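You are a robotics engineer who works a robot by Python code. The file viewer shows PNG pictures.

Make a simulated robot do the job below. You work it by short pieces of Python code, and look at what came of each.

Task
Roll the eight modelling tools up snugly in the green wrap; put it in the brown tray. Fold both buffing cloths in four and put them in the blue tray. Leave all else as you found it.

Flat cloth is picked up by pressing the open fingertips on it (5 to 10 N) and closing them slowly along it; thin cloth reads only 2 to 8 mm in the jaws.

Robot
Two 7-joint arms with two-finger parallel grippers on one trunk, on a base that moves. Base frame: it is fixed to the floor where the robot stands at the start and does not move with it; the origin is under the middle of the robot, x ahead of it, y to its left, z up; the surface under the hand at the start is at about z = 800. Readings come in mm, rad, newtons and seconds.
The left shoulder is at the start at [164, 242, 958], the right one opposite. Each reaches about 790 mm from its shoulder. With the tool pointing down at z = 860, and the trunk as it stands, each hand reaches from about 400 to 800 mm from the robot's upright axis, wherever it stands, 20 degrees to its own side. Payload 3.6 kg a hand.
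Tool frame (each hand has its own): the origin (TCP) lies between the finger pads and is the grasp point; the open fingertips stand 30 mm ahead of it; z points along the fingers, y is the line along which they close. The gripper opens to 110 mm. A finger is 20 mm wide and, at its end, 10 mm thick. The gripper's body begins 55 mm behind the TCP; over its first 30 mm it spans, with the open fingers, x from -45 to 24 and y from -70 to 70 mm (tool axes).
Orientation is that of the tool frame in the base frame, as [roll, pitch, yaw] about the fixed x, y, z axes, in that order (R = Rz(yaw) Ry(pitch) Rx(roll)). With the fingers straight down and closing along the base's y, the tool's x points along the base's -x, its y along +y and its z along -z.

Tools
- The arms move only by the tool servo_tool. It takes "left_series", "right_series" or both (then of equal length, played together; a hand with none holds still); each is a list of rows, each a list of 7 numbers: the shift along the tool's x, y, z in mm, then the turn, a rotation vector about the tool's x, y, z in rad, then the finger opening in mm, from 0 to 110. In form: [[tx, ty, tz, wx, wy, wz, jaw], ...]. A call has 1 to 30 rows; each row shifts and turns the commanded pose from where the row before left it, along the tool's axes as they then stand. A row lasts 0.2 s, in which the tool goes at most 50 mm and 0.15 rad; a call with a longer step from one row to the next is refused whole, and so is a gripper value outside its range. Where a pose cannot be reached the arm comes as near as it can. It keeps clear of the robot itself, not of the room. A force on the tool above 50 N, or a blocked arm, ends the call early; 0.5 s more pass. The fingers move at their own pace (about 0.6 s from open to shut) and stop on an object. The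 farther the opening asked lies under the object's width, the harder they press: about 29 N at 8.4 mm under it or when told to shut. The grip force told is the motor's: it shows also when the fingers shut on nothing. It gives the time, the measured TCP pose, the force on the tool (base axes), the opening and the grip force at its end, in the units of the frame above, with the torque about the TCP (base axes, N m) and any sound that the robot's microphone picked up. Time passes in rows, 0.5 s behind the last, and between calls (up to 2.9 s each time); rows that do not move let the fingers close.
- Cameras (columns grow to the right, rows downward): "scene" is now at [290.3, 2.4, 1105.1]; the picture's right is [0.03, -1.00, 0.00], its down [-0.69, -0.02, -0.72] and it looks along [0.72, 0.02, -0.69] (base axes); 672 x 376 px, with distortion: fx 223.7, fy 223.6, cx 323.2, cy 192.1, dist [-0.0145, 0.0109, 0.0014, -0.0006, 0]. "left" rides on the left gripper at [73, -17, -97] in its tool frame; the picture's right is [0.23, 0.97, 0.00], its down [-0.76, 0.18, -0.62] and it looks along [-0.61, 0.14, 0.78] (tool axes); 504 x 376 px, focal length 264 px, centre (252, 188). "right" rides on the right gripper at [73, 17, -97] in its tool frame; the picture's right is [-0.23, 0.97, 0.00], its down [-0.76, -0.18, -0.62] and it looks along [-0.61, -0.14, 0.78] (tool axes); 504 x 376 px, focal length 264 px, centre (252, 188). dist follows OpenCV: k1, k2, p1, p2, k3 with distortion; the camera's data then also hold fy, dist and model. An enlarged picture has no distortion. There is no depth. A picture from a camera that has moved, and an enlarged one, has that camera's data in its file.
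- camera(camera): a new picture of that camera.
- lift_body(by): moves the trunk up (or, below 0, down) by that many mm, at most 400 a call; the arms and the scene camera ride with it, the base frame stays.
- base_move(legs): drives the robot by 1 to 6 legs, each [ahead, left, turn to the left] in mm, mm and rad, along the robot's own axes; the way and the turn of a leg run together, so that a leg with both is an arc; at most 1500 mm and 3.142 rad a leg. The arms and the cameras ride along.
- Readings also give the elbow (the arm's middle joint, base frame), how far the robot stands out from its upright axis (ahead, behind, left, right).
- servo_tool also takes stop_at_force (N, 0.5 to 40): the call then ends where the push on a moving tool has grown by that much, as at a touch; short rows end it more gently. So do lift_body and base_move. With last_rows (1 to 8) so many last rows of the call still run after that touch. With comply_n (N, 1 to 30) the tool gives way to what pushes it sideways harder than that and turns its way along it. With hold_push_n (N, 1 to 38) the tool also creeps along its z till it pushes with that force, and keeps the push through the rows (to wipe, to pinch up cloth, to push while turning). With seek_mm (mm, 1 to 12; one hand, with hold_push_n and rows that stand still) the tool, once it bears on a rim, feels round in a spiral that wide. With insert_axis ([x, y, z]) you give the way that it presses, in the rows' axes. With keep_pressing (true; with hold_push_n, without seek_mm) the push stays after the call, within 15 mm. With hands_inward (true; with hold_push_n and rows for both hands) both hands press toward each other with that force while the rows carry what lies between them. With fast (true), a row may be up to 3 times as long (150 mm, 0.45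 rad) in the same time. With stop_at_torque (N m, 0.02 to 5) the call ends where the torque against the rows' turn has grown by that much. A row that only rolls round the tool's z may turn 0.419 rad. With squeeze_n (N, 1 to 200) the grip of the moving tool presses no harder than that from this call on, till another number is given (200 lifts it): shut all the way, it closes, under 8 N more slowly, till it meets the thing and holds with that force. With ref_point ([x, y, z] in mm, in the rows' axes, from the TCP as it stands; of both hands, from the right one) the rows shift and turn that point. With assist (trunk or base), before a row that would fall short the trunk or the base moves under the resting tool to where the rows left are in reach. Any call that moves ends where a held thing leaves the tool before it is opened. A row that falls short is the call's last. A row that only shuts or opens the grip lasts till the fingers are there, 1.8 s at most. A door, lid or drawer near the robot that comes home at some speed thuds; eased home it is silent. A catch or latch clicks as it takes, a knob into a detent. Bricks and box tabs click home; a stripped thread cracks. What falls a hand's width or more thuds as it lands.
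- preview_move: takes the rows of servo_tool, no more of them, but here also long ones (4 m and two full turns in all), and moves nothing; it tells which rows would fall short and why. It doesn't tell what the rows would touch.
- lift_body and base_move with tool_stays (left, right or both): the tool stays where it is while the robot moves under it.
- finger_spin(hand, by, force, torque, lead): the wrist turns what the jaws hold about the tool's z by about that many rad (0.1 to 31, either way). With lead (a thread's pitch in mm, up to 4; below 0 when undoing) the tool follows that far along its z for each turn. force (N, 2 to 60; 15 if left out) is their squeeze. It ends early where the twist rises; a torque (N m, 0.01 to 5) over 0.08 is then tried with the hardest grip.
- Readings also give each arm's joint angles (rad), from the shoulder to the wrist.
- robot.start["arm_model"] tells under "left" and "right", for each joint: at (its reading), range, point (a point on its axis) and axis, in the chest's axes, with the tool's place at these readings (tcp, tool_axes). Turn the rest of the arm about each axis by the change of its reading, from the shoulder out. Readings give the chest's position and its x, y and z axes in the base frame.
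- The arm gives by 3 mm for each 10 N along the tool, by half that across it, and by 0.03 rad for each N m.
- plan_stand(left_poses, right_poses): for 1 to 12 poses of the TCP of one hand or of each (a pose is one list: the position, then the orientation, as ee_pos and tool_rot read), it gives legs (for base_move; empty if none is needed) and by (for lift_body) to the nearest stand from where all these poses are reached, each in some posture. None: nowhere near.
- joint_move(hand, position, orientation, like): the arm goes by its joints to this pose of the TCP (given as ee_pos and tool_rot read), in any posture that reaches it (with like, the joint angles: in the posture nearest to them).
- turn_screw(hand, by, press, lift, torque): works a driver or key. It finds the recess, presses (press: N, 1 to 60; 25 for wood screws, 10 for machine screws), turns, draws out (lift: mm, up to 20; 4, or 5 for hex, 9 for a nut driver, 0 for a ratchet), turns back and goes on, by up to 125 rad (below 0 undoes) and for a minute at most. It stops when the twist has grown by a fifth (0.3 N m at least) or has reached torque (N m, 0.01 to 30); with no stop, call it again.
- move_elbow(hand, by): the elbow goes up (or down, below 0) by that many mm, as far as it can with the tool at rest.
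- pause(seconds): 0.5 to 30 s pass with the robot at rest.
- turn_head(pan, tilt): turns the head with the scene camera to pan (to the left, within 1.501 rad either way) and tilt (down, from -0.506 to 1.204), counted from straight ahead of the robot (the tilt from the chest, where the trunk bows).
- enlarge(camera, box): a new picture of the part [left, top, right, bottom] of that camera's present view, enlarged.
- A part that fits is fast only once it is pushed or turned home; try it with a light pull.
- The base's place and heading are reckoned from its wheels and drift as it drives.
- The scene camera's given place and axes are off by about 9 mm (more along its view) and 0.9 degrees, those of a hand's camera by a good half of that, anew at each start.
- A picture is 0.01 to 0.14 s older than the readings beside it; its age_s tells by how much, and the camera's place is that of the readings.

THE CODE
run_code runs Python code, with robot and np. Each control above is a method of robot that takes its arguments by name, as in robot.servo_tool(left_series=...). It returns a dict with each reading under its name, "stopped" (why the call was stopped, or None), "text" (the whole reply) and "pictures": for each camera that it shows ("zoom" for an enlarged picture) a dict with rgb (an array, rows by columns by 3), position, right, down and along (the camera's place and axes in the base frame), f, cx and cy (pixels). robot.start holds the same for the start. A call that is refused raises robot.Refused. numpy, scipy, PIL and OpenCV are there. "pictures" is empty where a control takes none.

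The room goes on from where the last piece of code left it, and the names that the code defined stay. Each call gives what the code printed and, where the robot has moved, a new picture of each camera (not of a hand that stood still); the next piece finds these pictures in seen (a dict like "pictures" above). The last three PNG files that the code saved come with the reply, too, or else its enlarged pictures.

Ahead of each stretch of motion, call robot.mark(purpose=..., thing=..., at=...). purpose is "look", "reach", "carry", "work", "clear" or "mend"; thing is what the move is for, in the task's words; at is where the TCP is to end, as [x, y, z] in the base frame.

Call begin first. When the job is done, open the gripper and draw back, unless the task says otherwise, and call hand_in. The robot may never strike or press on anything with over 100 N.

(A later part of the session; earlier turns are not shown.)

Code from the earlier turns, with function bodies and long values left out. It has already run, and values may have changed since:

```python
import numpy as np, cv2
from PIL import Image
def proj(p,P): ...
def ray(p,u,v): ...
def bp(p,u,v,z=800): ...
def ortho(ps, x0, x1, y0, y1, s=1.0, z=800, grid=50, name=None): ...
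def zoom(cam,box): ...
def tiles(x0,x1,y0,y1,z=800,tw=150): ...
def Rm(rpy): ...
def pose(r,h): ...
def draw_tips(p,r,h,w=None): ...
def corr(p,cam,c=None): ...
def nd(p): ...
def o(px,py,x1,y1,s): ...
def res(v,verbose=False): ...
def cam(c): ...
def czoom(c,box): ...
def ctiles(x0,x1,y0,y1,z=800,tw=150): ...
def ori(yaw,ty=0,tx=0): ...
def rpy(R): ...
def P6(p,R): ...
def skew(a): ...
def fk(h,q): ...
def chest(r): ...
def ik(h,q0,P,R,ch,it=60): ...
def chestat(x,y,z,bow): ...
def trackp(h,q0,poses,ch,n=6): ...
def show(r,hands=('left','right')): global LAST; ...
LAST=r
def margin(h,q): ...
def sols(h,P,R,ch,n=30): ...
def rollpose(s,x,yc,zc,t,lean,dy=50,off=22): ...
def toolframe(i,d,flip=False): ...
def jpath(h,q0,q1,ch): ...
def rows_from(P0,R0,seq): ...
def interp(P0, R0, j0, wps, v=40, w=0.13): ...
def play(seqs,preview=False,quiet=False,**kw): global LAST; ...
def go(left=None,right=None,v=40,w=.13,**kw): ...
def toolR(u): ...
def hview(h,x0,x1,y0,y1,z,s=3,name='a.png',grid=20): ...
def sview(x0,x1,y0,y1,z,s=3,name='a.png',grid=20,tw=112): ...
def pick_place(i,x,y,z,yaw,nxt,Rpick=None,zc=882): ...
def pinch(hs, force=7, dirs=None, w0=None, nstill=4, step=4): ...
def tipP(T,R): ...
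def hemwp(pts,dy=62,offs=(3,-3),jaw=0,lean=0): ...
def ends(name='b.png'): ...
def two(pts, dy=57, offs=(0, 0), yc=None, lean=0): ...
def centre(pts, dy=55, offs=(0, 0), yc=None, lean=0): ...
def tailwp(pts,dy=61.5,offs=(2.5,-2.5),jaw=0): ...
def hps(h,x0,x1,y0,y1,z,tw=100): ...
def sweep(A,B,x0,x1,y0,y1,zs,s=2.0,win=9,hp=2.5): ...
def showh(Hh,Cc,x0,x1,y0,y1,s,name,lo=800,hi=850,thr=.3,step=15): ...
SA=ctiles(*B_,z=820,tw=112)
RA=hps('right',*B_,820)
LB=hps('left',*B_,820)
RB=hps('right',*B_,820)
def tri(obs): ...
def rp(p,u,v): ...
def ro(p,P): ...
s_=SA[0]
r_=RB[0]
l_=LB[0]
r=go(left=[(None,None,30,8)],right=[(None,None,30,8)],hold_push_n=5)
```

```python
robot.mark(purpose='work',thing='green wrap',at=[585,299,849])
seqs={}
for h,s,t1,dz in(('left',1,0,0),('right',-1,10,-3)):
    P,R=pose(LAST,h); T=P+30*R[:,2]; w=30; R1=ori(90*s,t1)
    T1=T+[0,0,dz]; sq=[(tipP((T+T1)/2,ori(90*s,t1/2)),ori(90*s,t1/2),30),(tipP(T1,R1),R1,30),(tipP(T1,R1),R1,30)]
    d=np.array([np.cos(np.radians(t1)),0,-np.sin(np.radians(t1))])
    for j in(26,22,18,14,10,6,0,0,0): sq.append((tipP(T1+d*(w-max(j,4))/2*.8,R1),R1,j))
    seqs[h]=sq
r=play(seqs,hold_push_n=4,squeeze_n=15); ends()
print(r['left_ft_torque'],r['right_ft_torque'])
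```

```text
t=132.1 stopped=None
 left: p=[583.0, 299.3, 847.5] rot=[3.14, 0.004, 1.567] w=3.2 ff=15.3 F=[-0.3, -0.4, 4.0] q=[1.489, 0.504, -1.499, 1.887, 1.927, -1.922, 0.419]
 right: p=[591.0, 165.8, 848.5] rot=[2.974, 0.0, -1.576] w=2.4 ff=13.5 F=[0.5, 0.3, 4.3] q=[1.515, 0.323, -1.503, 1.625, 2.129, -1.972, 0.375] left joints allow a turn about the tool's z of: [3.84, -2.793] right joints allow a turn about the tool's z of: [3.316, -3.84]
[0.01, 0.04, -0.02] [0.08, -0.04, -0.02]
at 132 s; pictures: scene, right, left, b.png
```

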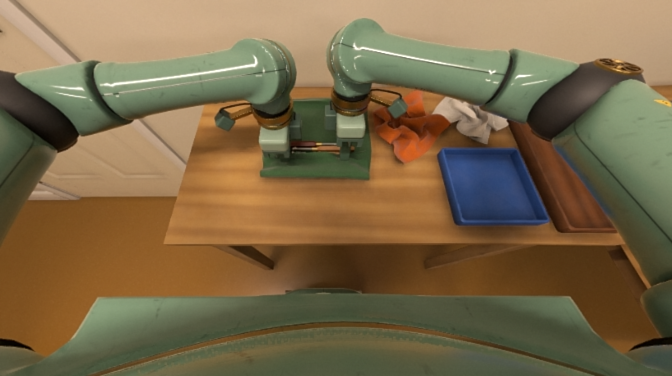

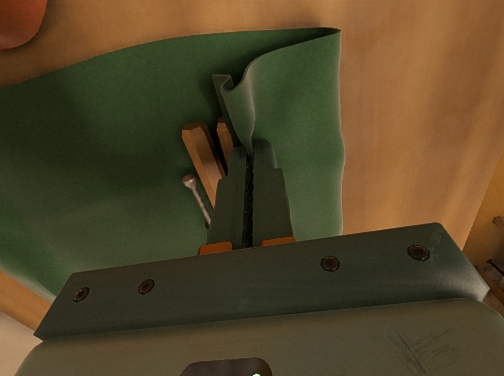

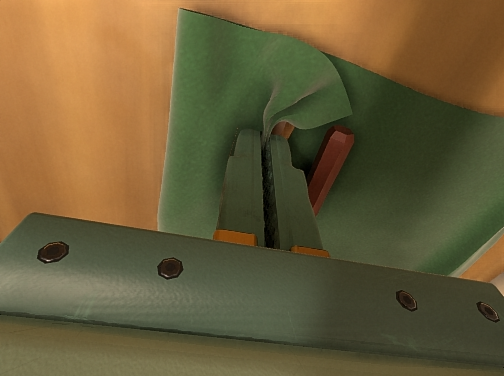

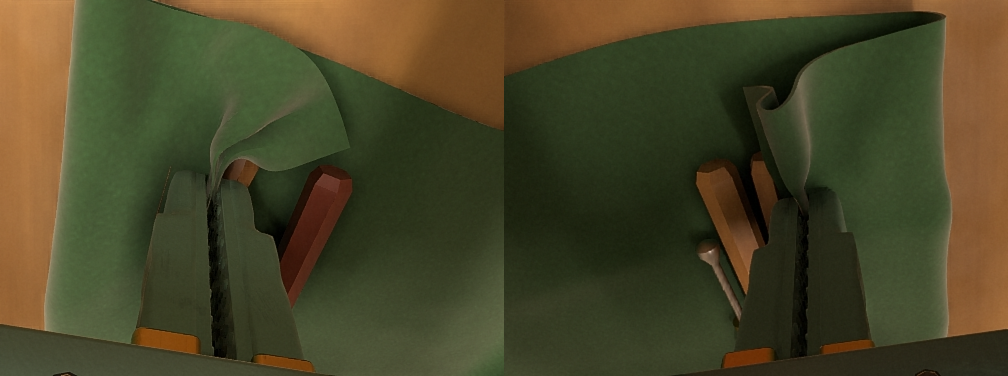

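```python
def hem2(pts,yl=298,yr=166,offs=(2,-2),jaw=0):
    return {h:[(tipP([x+o_,y,z+.7*s],ori(90*s,t)),ori(90*s,t),jaw,n) for x,z,t,n in pts] for h,s,o_,y in(('left',1,offs[0],yl),('right',-1,offs[1],yr))}
robot.mark(purpose='work',thing='green wrap',at=[660,298,865])
W=hem2([(585,836,8,1),(590,856,10,2),(602,866,12,2),(622,862,15,2),(642,850,18,2),(656,836,20,2)],offs=(1,-1))
go(**W,preview=True)
r=go(**W,squeeze_n=200); ends()
a=hview('left',520,740,230,380,811,3.5,'a.png'); b=hview('right',520,740,80,230,811,3.5,'c.png')
Image.fromarray(np.hstack([np.array(Image.open('a.png')),np.array(Image.open('c.png'))])).save('c.png')
sview(500,760,80,370,820,3.5);
```

```text
every row is in reach
t=135.3 stopped=None
 left: p=[667.4, 298.6, 863.3] rot=[-2.794, -0.004, 1.575] w=2.8 ff=29.2 F=[-0.3, -1.3, 1.4] q=[1.585, 0.251, -1.496, 1.127, 2.407, -2.157, 0.075]
 right: p=[665.3, 166.1, 862.6] rot=[2.794, -0.002, -1.564] w=2.2 ff=28.6 F=[-0.5, 0.1, 0.4] q=[1.578, 0.119, -1.482, 1.025, 2.391, -2.162, 0.093] left joints allow a turn about the tool's z of: [3.491, -3.316] right joints allow a turn about the tool's z of: [3.316, -3.491]
at 135 s; pictures: scene, right, left, b.png, c.png, a.png
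```

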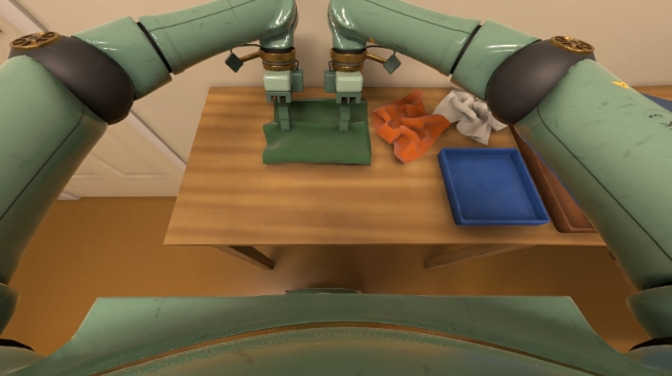

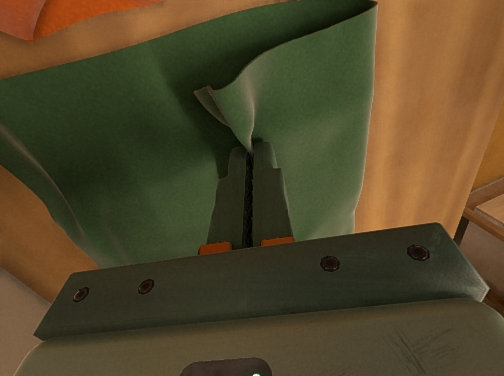

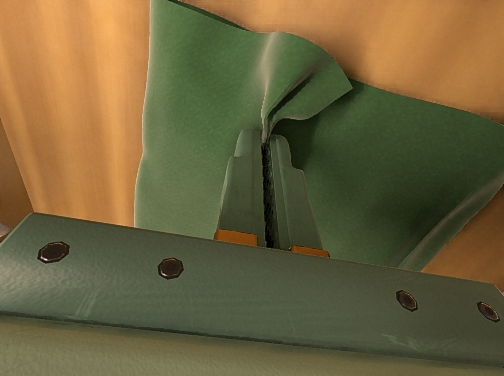

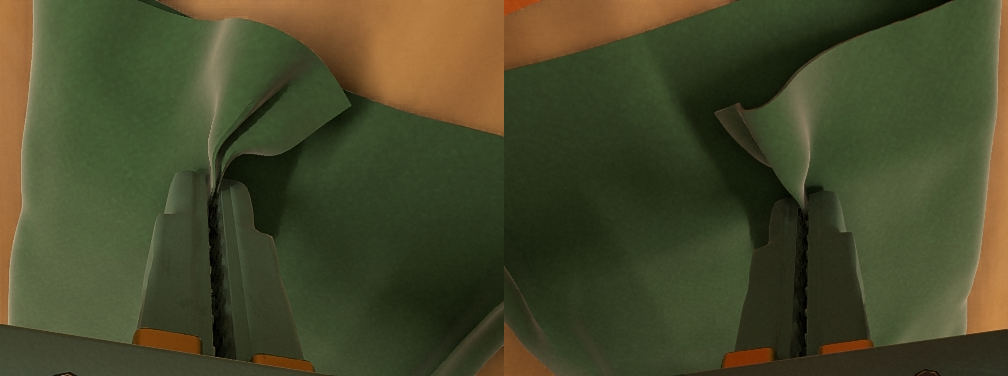

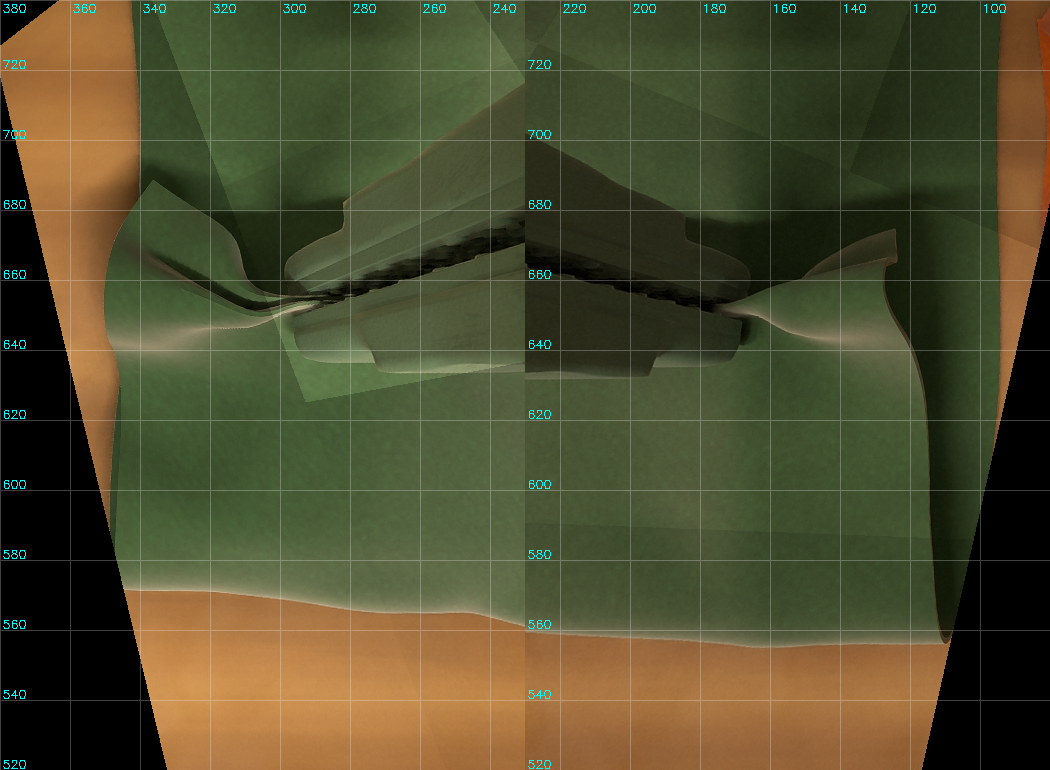

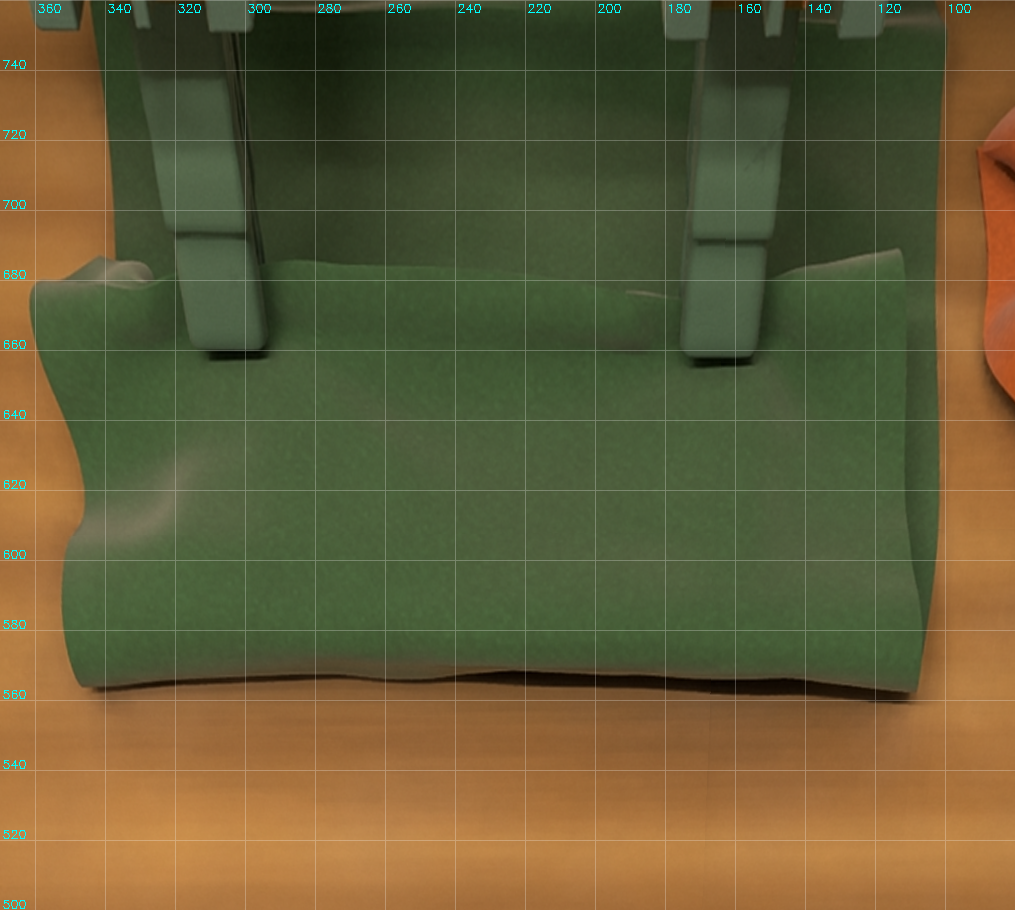

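```python
robot.mark(purpose='work',thing='green wrap',at=[655,298,838])
W=hem2([(663,822,22,1),(662,811,24,1),(652,810,26,1),(642,810,28,1)],offs=(1,-1))
r=go(**W,stop_at_force=3); ends()
a=hview('left',520,740,230,380,811,3.5,'a.png'); b=hview('right',520,740,80,230,811,3.5,'c.png')
Image.fromarray(np.hstack([np.array(Image.open('a.png')),np.array(Image.open('c.png'))])).save('c.png')
sview(500,800,80,370,820,3.2);
```

```text
t=137.4 stopped=stopped in row 3 (left hand): the force on the tool changed by as much as was asked; the commanded pose now lies on the row's line, as far along as the tool got
 left: p=[674.9, 297.7, 840.5] rot=[-2.724, 0.002, 1.571] w=2.8 ff=28.9 F=[-0.4, -1.4, 2.0] q=[1.545, 0.171, -1.494, 0.937, 2.431, -2.201, -0.012]
 right: p=[673.3, 165.6, 837.6] rot=[2.719, 0.0, -1.574] w=2.2 ff=29.7 F=[-0.8, 0.7, 1.1] q=[1.536, 0.03, -1.473, 0.796, 2.409, -2.206, -0.007] left joints allow a turn about the tool's z of: [3.316, -3.316] right joints allow a turn about the tool's z of: [3.316, -3.316] stopped in row 3 (left hand): the force on the tool changed by as much as was asked; the commanded pose now lies on the row's line, as far along as the tool got
at 138 s; pictures: scene, right, left, b.png, c.png, a.png
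```

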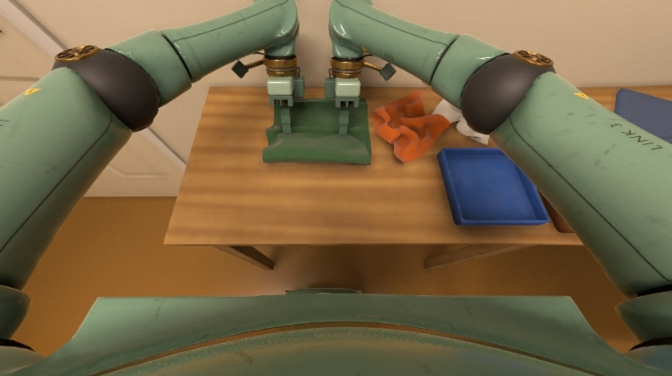

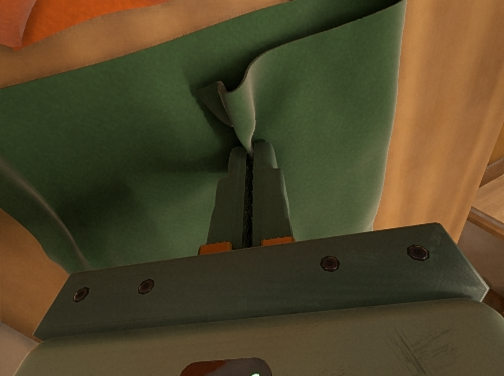

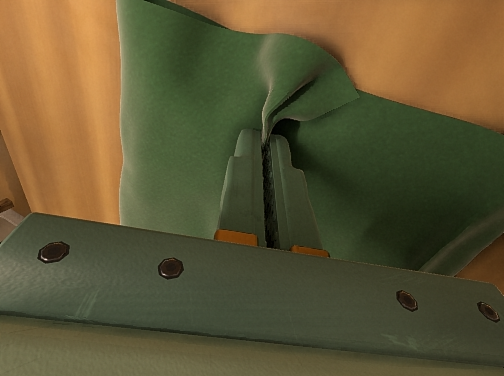

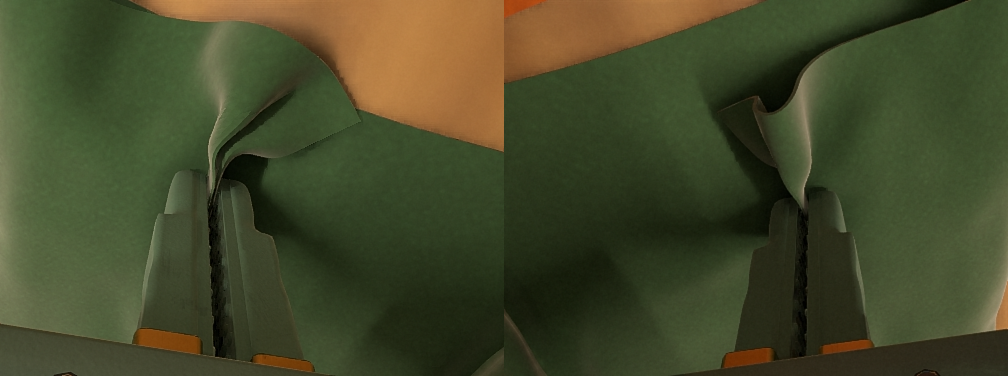

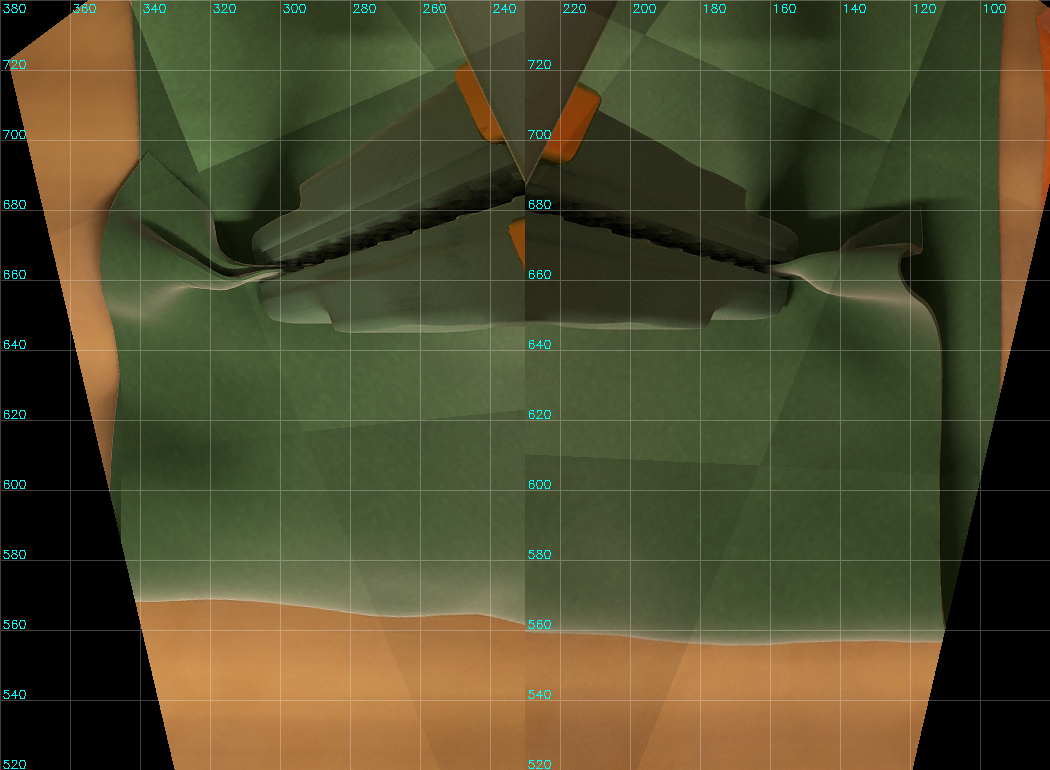

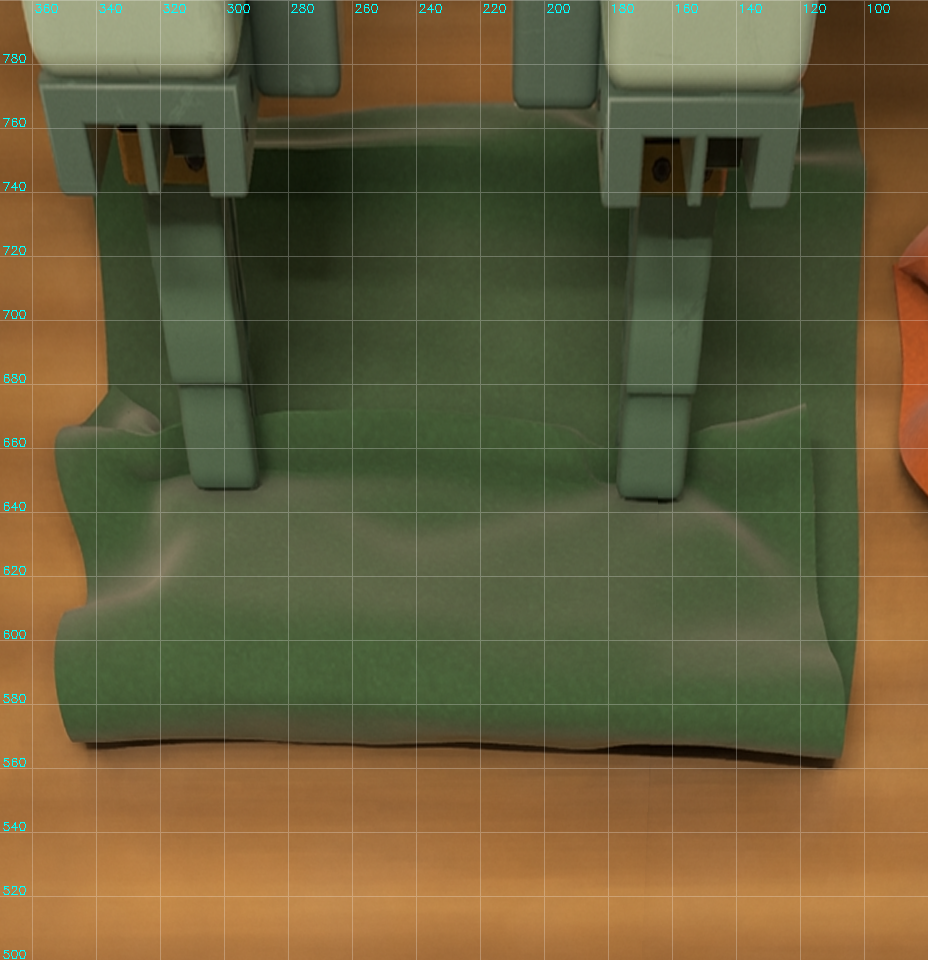

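```python
robot.mark(purpose='work',thing='green wrap',at=[610,287,880])
W1=hem2([(664,813,24,1)],offs=(1,-1)); W2=hem2([(671,813,20,2)],offs=(1,-1),jaw=16); W3=hem2([(678,826,15,2)],offs=(1,-1),jaw=26)
W4=hem2([(664,852,8,2)],yl=292,yr=170,offs=(1,-1),jaw=60); W5=hem2([(612,848,0,3)],yl=286,yr=175,offs=(1,-1),jaw=110)
r=go(**{h:W1[h]+W2[h]+W3[h]+W4[h]+W5[h] for h in W1}); ends()
a=hview('left',520,740,230,380,811,3.5,'a.png'); b=hview('right',520,740,80,230,811,3.5,'c.png')
Image.fromarray(np.hstack([np.array(Image.open('a.png')),np.array(Image.open('c.png'))])).save('c.png')
sview(500,800,80,370,815,3.2);
```

```text
t=140.0 stopped=None
 left: p=[613.3, 285.8, 877.6] rot=[-3.136, -0.004, 1.567] w=110.0 ff=0.1 F=[0.3, -0.1, -0.1] q=[1.599, 0.436, -1.515, 1.754, 2.033, -1.929, 0.365]
 right: p=[610.4, 175.1, 876.9] rot=[-3.136, -0.003, -1.573] w=110.0 ff=0.1 F=[-0.4, 0.1, 0.8] q=[1.604, 0.312, -1.527, 1.684, 2.019, -1.925, 0.419] left joints allow a turn about the tool's z of: [3.84, -3.316] right joints allow a turn about the tool's z of: [3.316, -3.84]
at 140 s; pictures: scene, right, left, b.png, c.png, a.png
```

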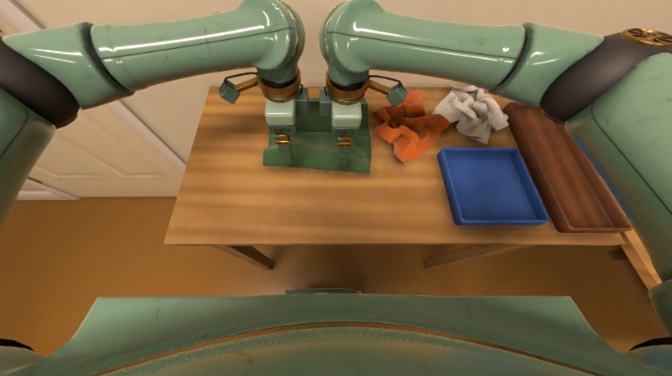

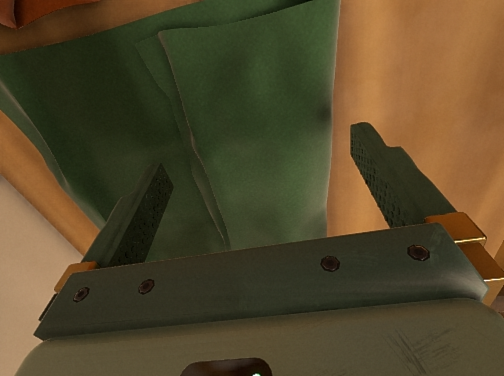

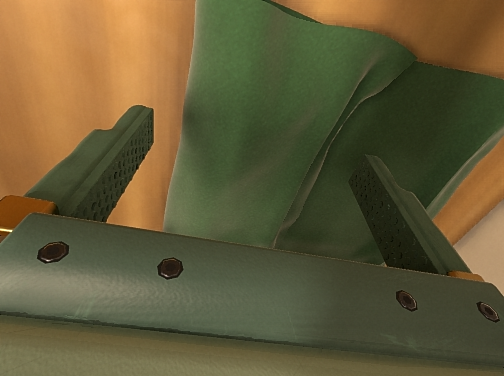

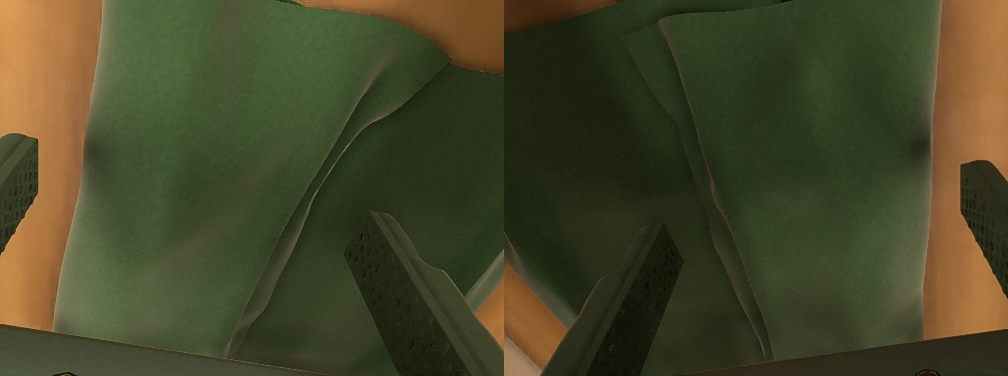

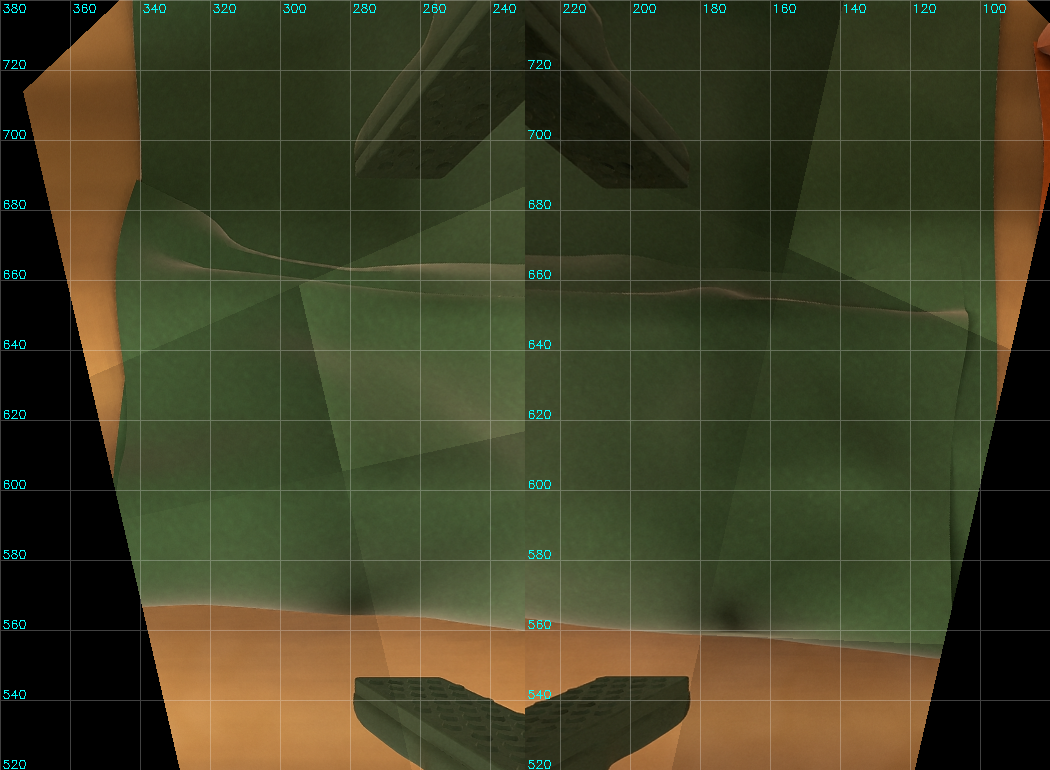

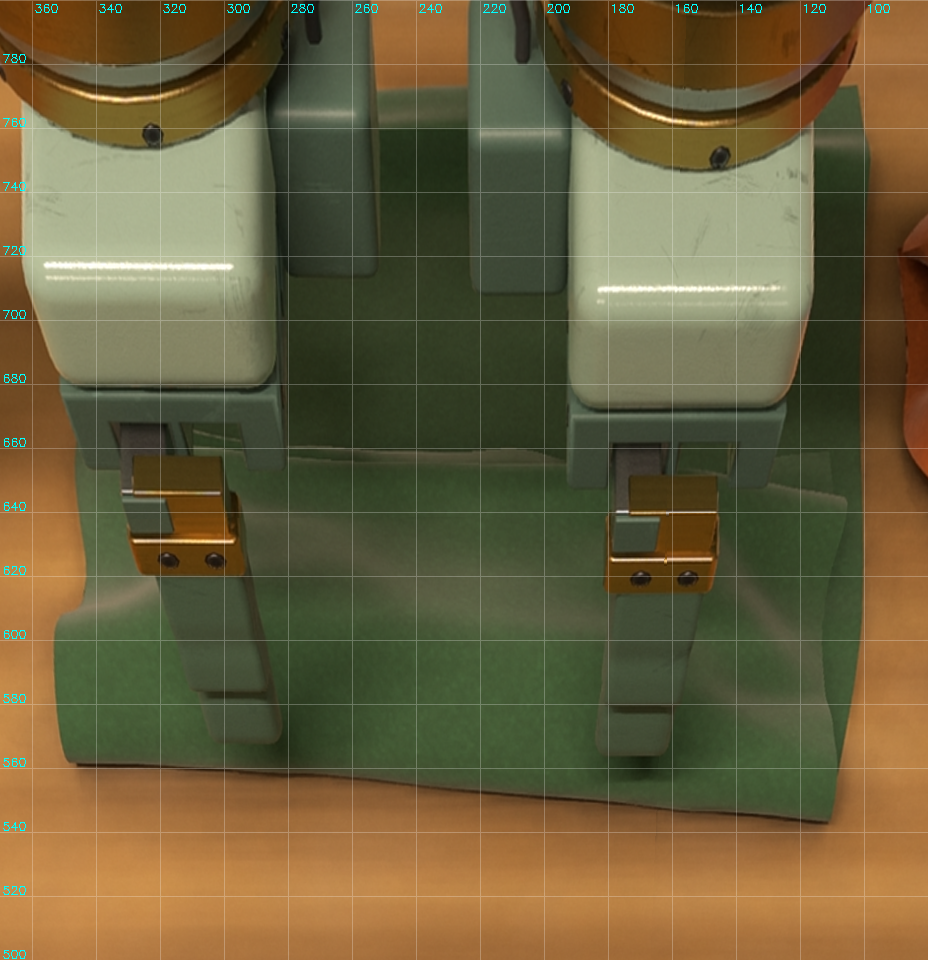

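```python
robot.mark(purpose='work',thing='green wrap',at=[600,285,835])
W=two([(549,822,658,836,2),(549,807,658,820,2),(556,804,666,805.5,2),(561,804,656,805.5,2),(566,804.5,640,805.5,3)],dy=55,offs=(2.5,-2.5))
W2=centre([(601,806,2,60,2),(600,806,3,48,2),(600,806,3,36,2),(600,806,3,30,3)],offs=(2,-2))
r=go(**{h:W[h]+W2[h] for h in W},squeeze_n=12); ends()
sview(500,800,80,370,815,3.2);
```

```text
t=144.7 stopped=None
 left: p=[603.5, 285.2, 837.1] rot=[-3.084, 0.001, 1.569] w=78.0 ff=11.0 F=[-2.0, 0.1, -0.5] q=[1.515, 0.428, -1.536, 1.719, 1.974, -1.876, 0.319]
 right: p=[600.3, 175.5, 835.7] rot=[3.087, 0.002, -1.573] w=77.0 ff=9.0 F=[1.4, -0.3, 1.9] q=[1.52, 0.307, -1.548, 1.648, 1.969, -1.873, 0.367] left joints allow a turn about the tool's z of: [3.665, -3.316] right joints allow a turn about the tool's z of: [3.316, -3.665]
at 146 s; pictures: scene, right, left, b.png, a.png
```

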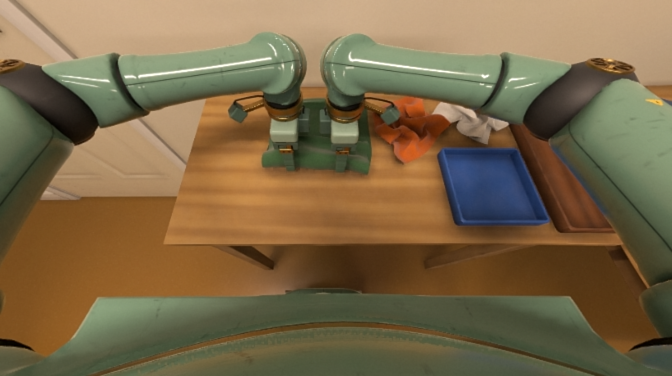

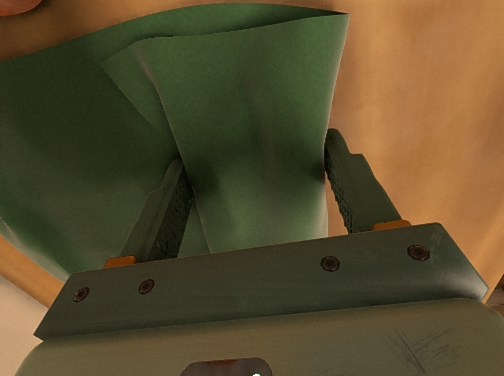

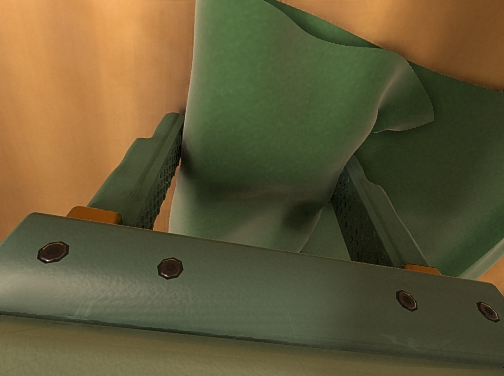

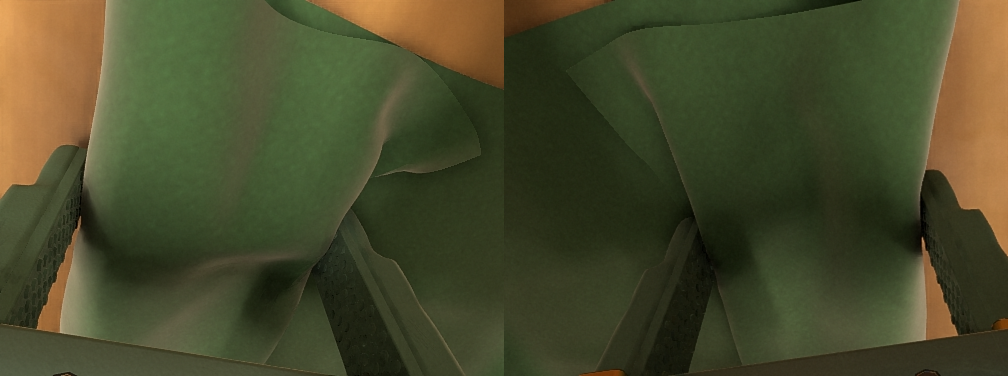

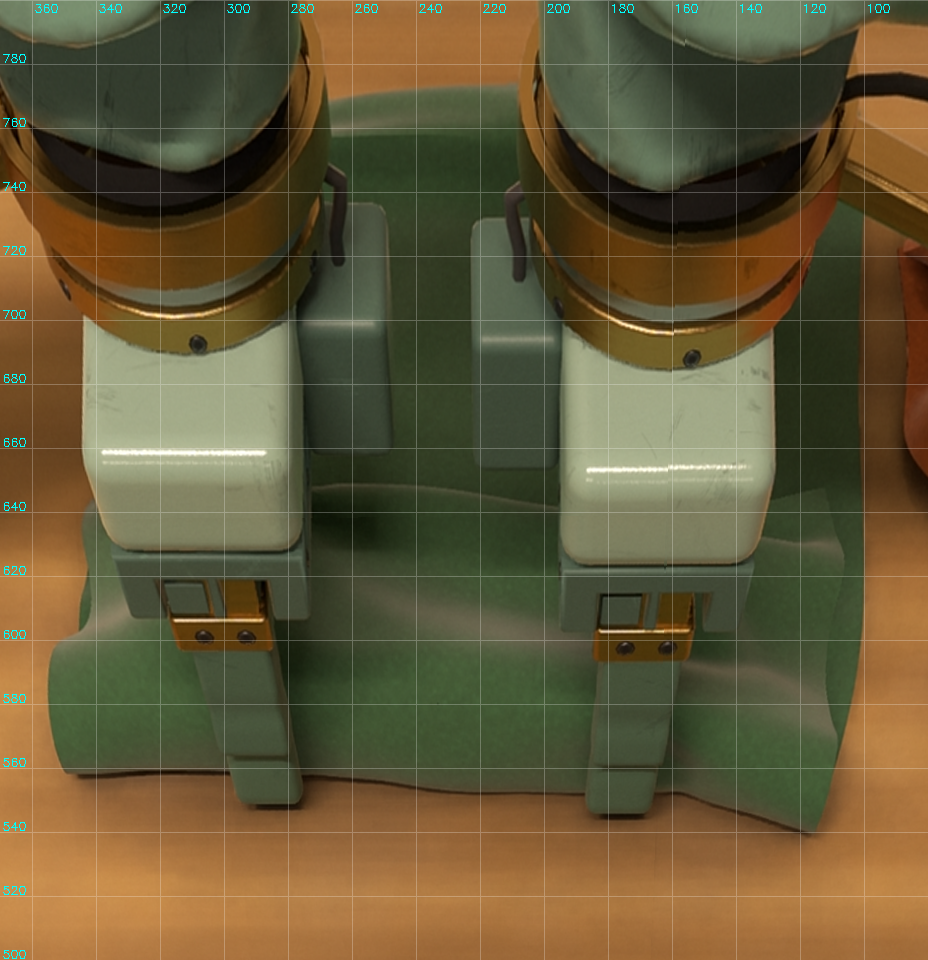

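```python
robot.mark(purpose='work',thing='green wrap',at=[612,285,845])
W=centre([(600,806,3,60,2),(601,811,9,60,3),(602,816,16,60,3),(603,818,19,56,3),(603,818,19,56,3)],offs=(2,-2))
r=go(**W,squeeze_n=1.5); ends()
sview(500,800,80,370,815,3.2);
```

```text
t=149.6 stopped=stopped in row 14 (left hand): the held thing left the tool; the commanded pose is now the measured one
 left: p=[615.0, 284.9, 846.5] rot=[-2.816, 0.0, 1.573] w=55.4 ff=1.0 F=[0.1, -1.0, 1.3] q=[1.557, 0.337, -1.546, 1.424, 2.327, -2.012, 0.192]
 right: p=[610.6, 174.7, 845.2] rot=[2.803, 0.004, -1.564] w=56.2 ff=0.3 F=[0.0, -0.1, 1.5] q=[1.55, 0.22, -1.543, 1.344, 2.334, -2.018, 0.218] left joints allow a turn about the tool's z of: [3.665, -3.491] right joints allow a turn about the tool's z of: [3.316, -3.665] stopped in row 14 (left hand): the held thing left the tool; the commanded pose is now the measured one
at 150 s; pictures: scene, right, left, b.png, a.png
```

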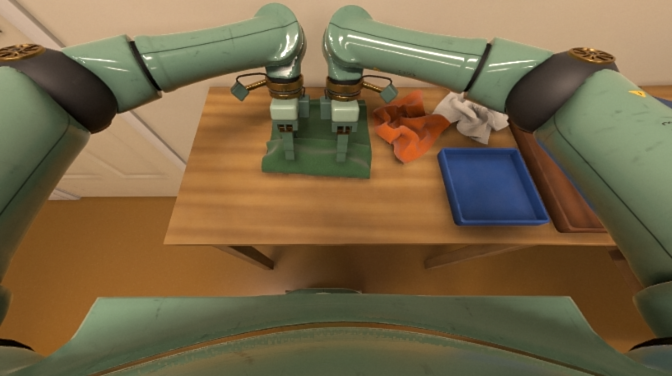

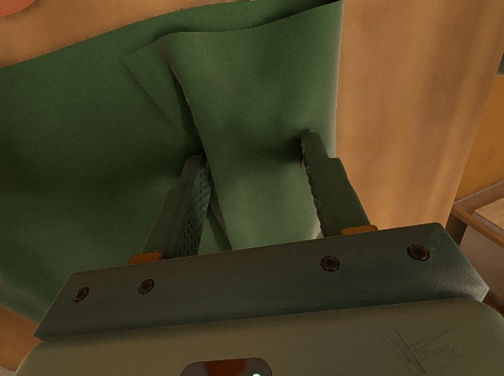

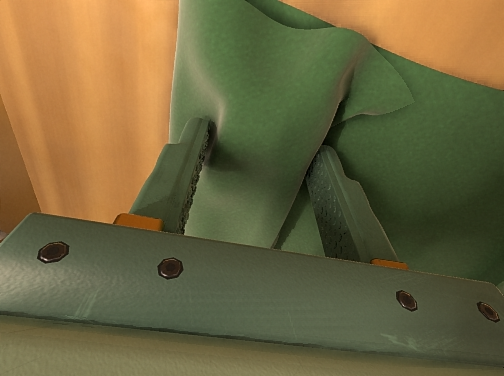

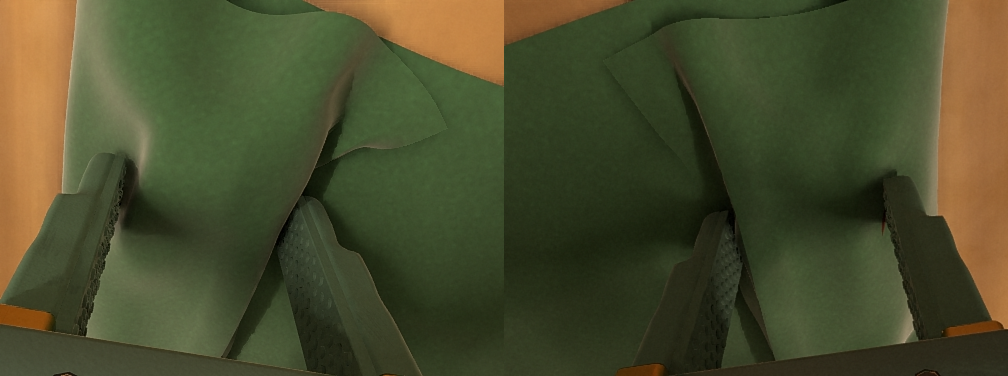

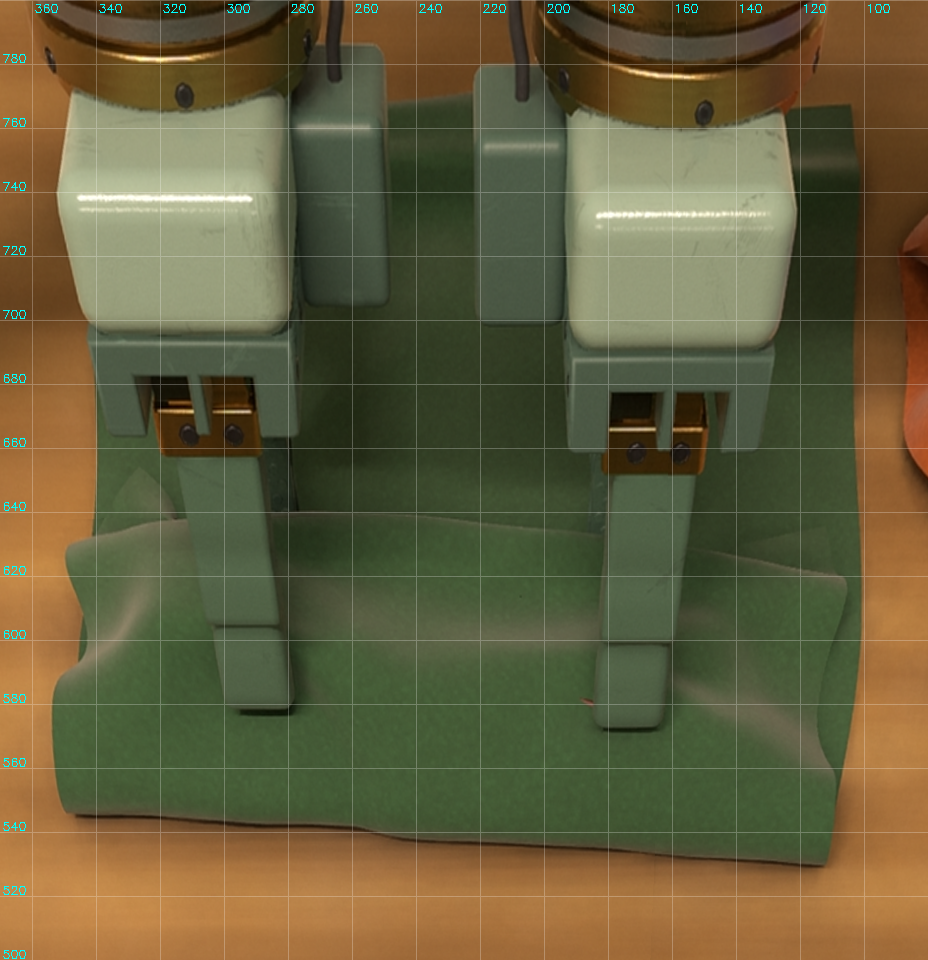

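```python
robot.mark(purpose='mend',thing='green wrap',at=[635,295,880])
W=centre([(610,822,17,70,2),(618,848,10,66,2)],offs=(2,-2))
W['left']+=[([630,294,882],ori(90),36,2)]; W['right']+=[([626,168,882],ori(-90),36,2)]
r=go(**W,squeeze_n=200); ends()
a=hview('left',520,740,230,380,811,3.5,'a.png'); b=hview('right',520,740,80,230,811,3.5,'c.png')
Image.fromarray(np.hstack([np.array(Image.open('a.png')),np.array(Image.open('c.png'))])).save('c.png')
sview(500,800,80,370,815,3.2);
```

```text
t=151.9 stopped=None
 left: p=[630.0, 293.8, 882.4] rot=[-3.138, 0.002, 1.573] w=36.2 ff=0.1 F=[-0.2, -0.1, 0.0] q=[1.616, 0.443, -1.515, 1.7, 2.044, -1.916, 0.304]
 right: p=[625.5, 167.9, 882.1] rot=[3.14, 0.003, -1.571] w=35.8 ff=0.1 F=[-0.2, -0.1, 0.5] q=[1.623, 0.323, -1.527, 1.635, 2.04, -1.913, 0.353] left joints allow a turn about the tool's z of: [3.665, -3.316] right joints allow a turn about the tool's z of: [3.316, -3.84]
at 152 s; pictures: scene, right, left, b.png, c.png, a.png
```

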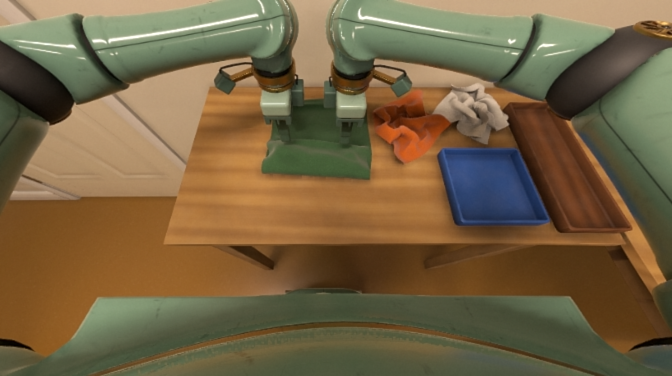

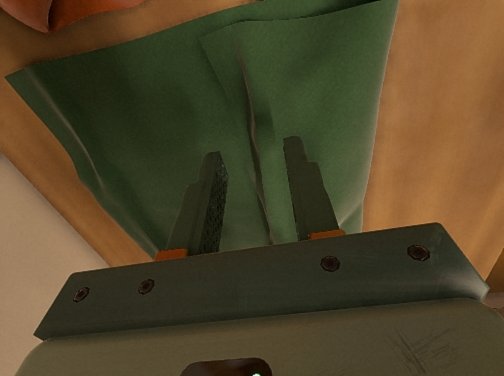

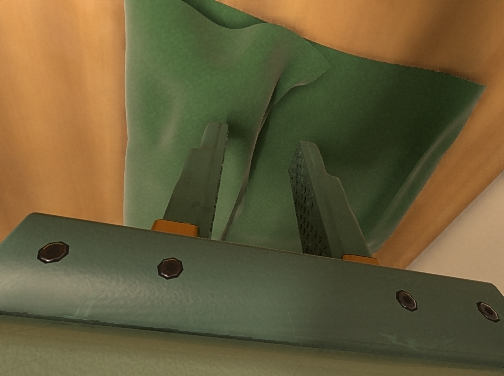

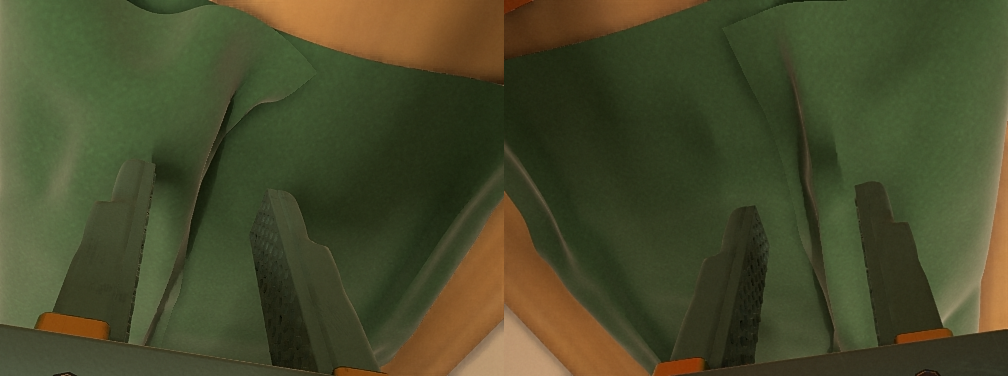

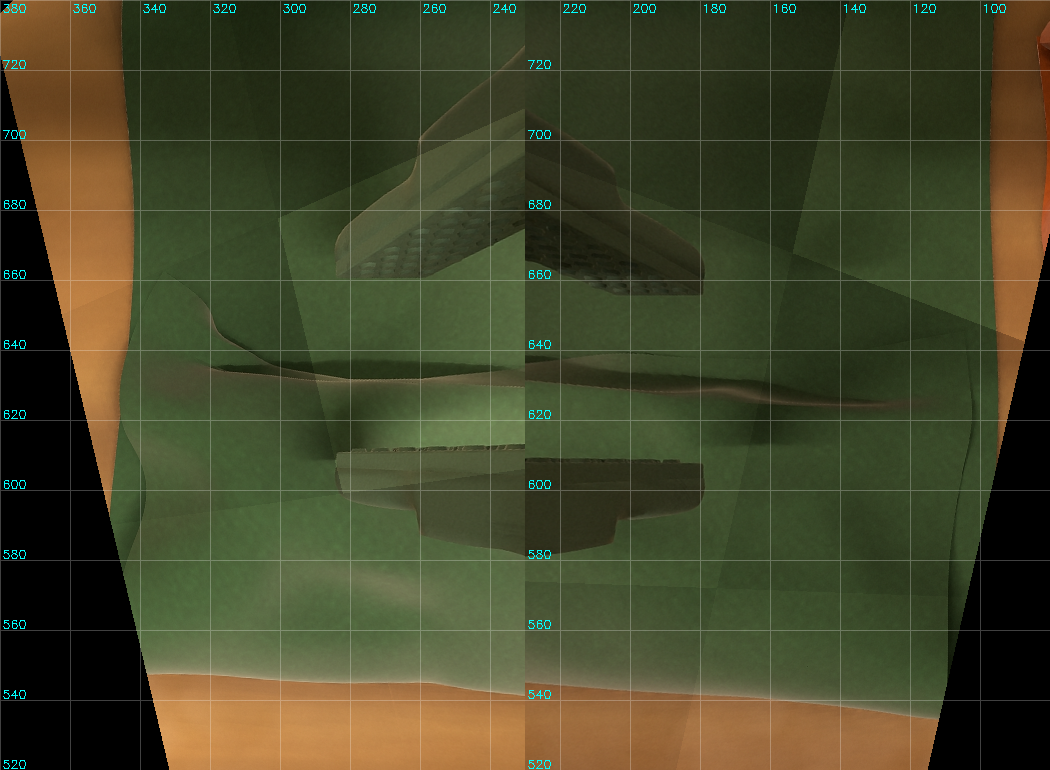

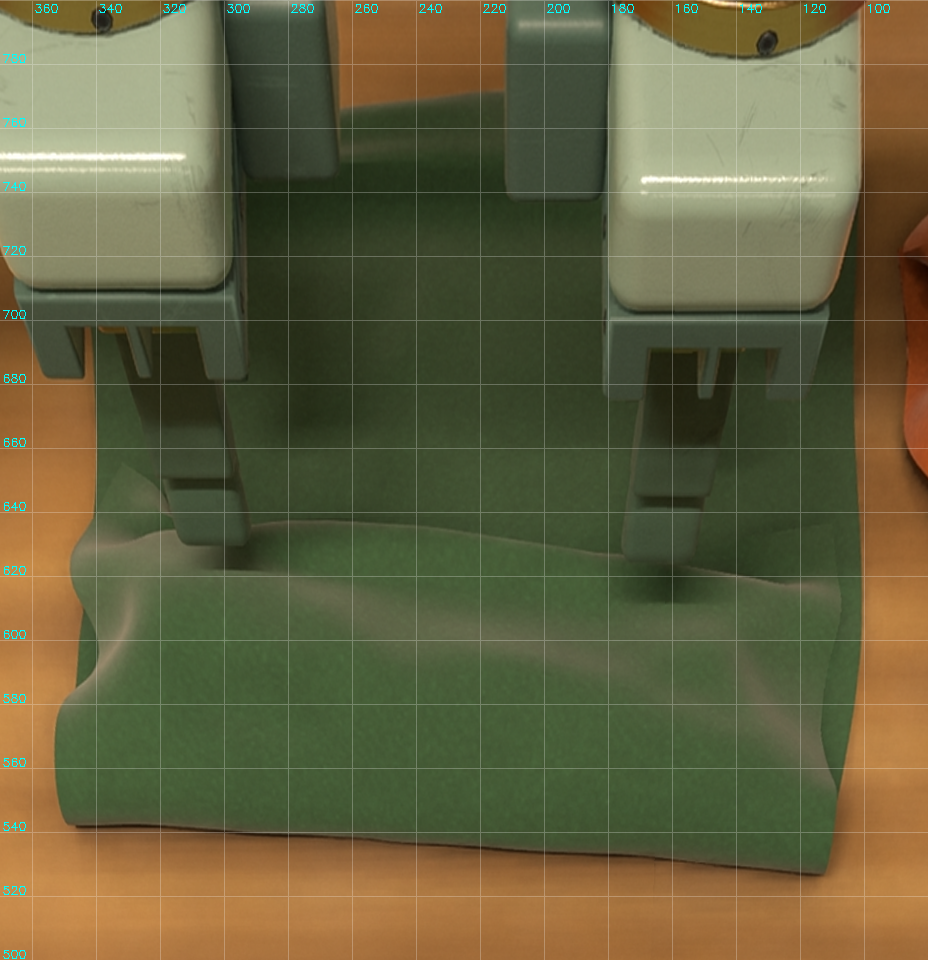

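```python
robot.mark(purpose='mend',thing='green wrap',at=[633,294,850])
W=hem2([(623,838,15,3)],yl=293,yr=167,offs=(2,-2),jaw=28)
r=go(**W,quiet=True)
# feel down (vertical) until the fingertips touch
W=hem2([(623,812,15,3)],yl=293,yr=167,offs=(2,-2),jaw=28)
r=go(**W,stop_at_force=2.5)
print(r['left_ft_torque'],r['right_ft_torque']); ends()
```

```text
t=154.9 stopped=stopped in row 3 (right hand): the force on the tool changed by as much as was asked; the commanded pose now lies on the row's line, as far along as the tool got
 left: p=[632.8, 293.6, 843.4] rot=[-2.885, 0.0, 1.569] w=28.4 ff=0.0 F=[0.0, -0.7, 1.2] q=[1.555, 0.351, -1.538, 1.415, 2.244, -1.979, 0.145]
 right: p=[629.2, 166.9, 841.8] rot=[2.883, -0.005, -1.569] w=27.8 ff=0.2 F=[-0.3, 0.2, 0.6] q=[1.553, 0.234, -1.541, 1.339, 2.239, -1.979, 0.183] left joints allow a turn about the tool's z of: [3.665, -3.491] right joints allow a turn about the tool's z of: [3.316, -3.665] stopped in row 3 (right hand): the force on the tool changed by as much as was asked; the commanded pose now lies on the row's line, as far along as the tool got
[0.08, -0.06, -0.02] [-0.03, -0.03, 0.0]
at 155 s; pictures: scene, right, left, b.png
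```

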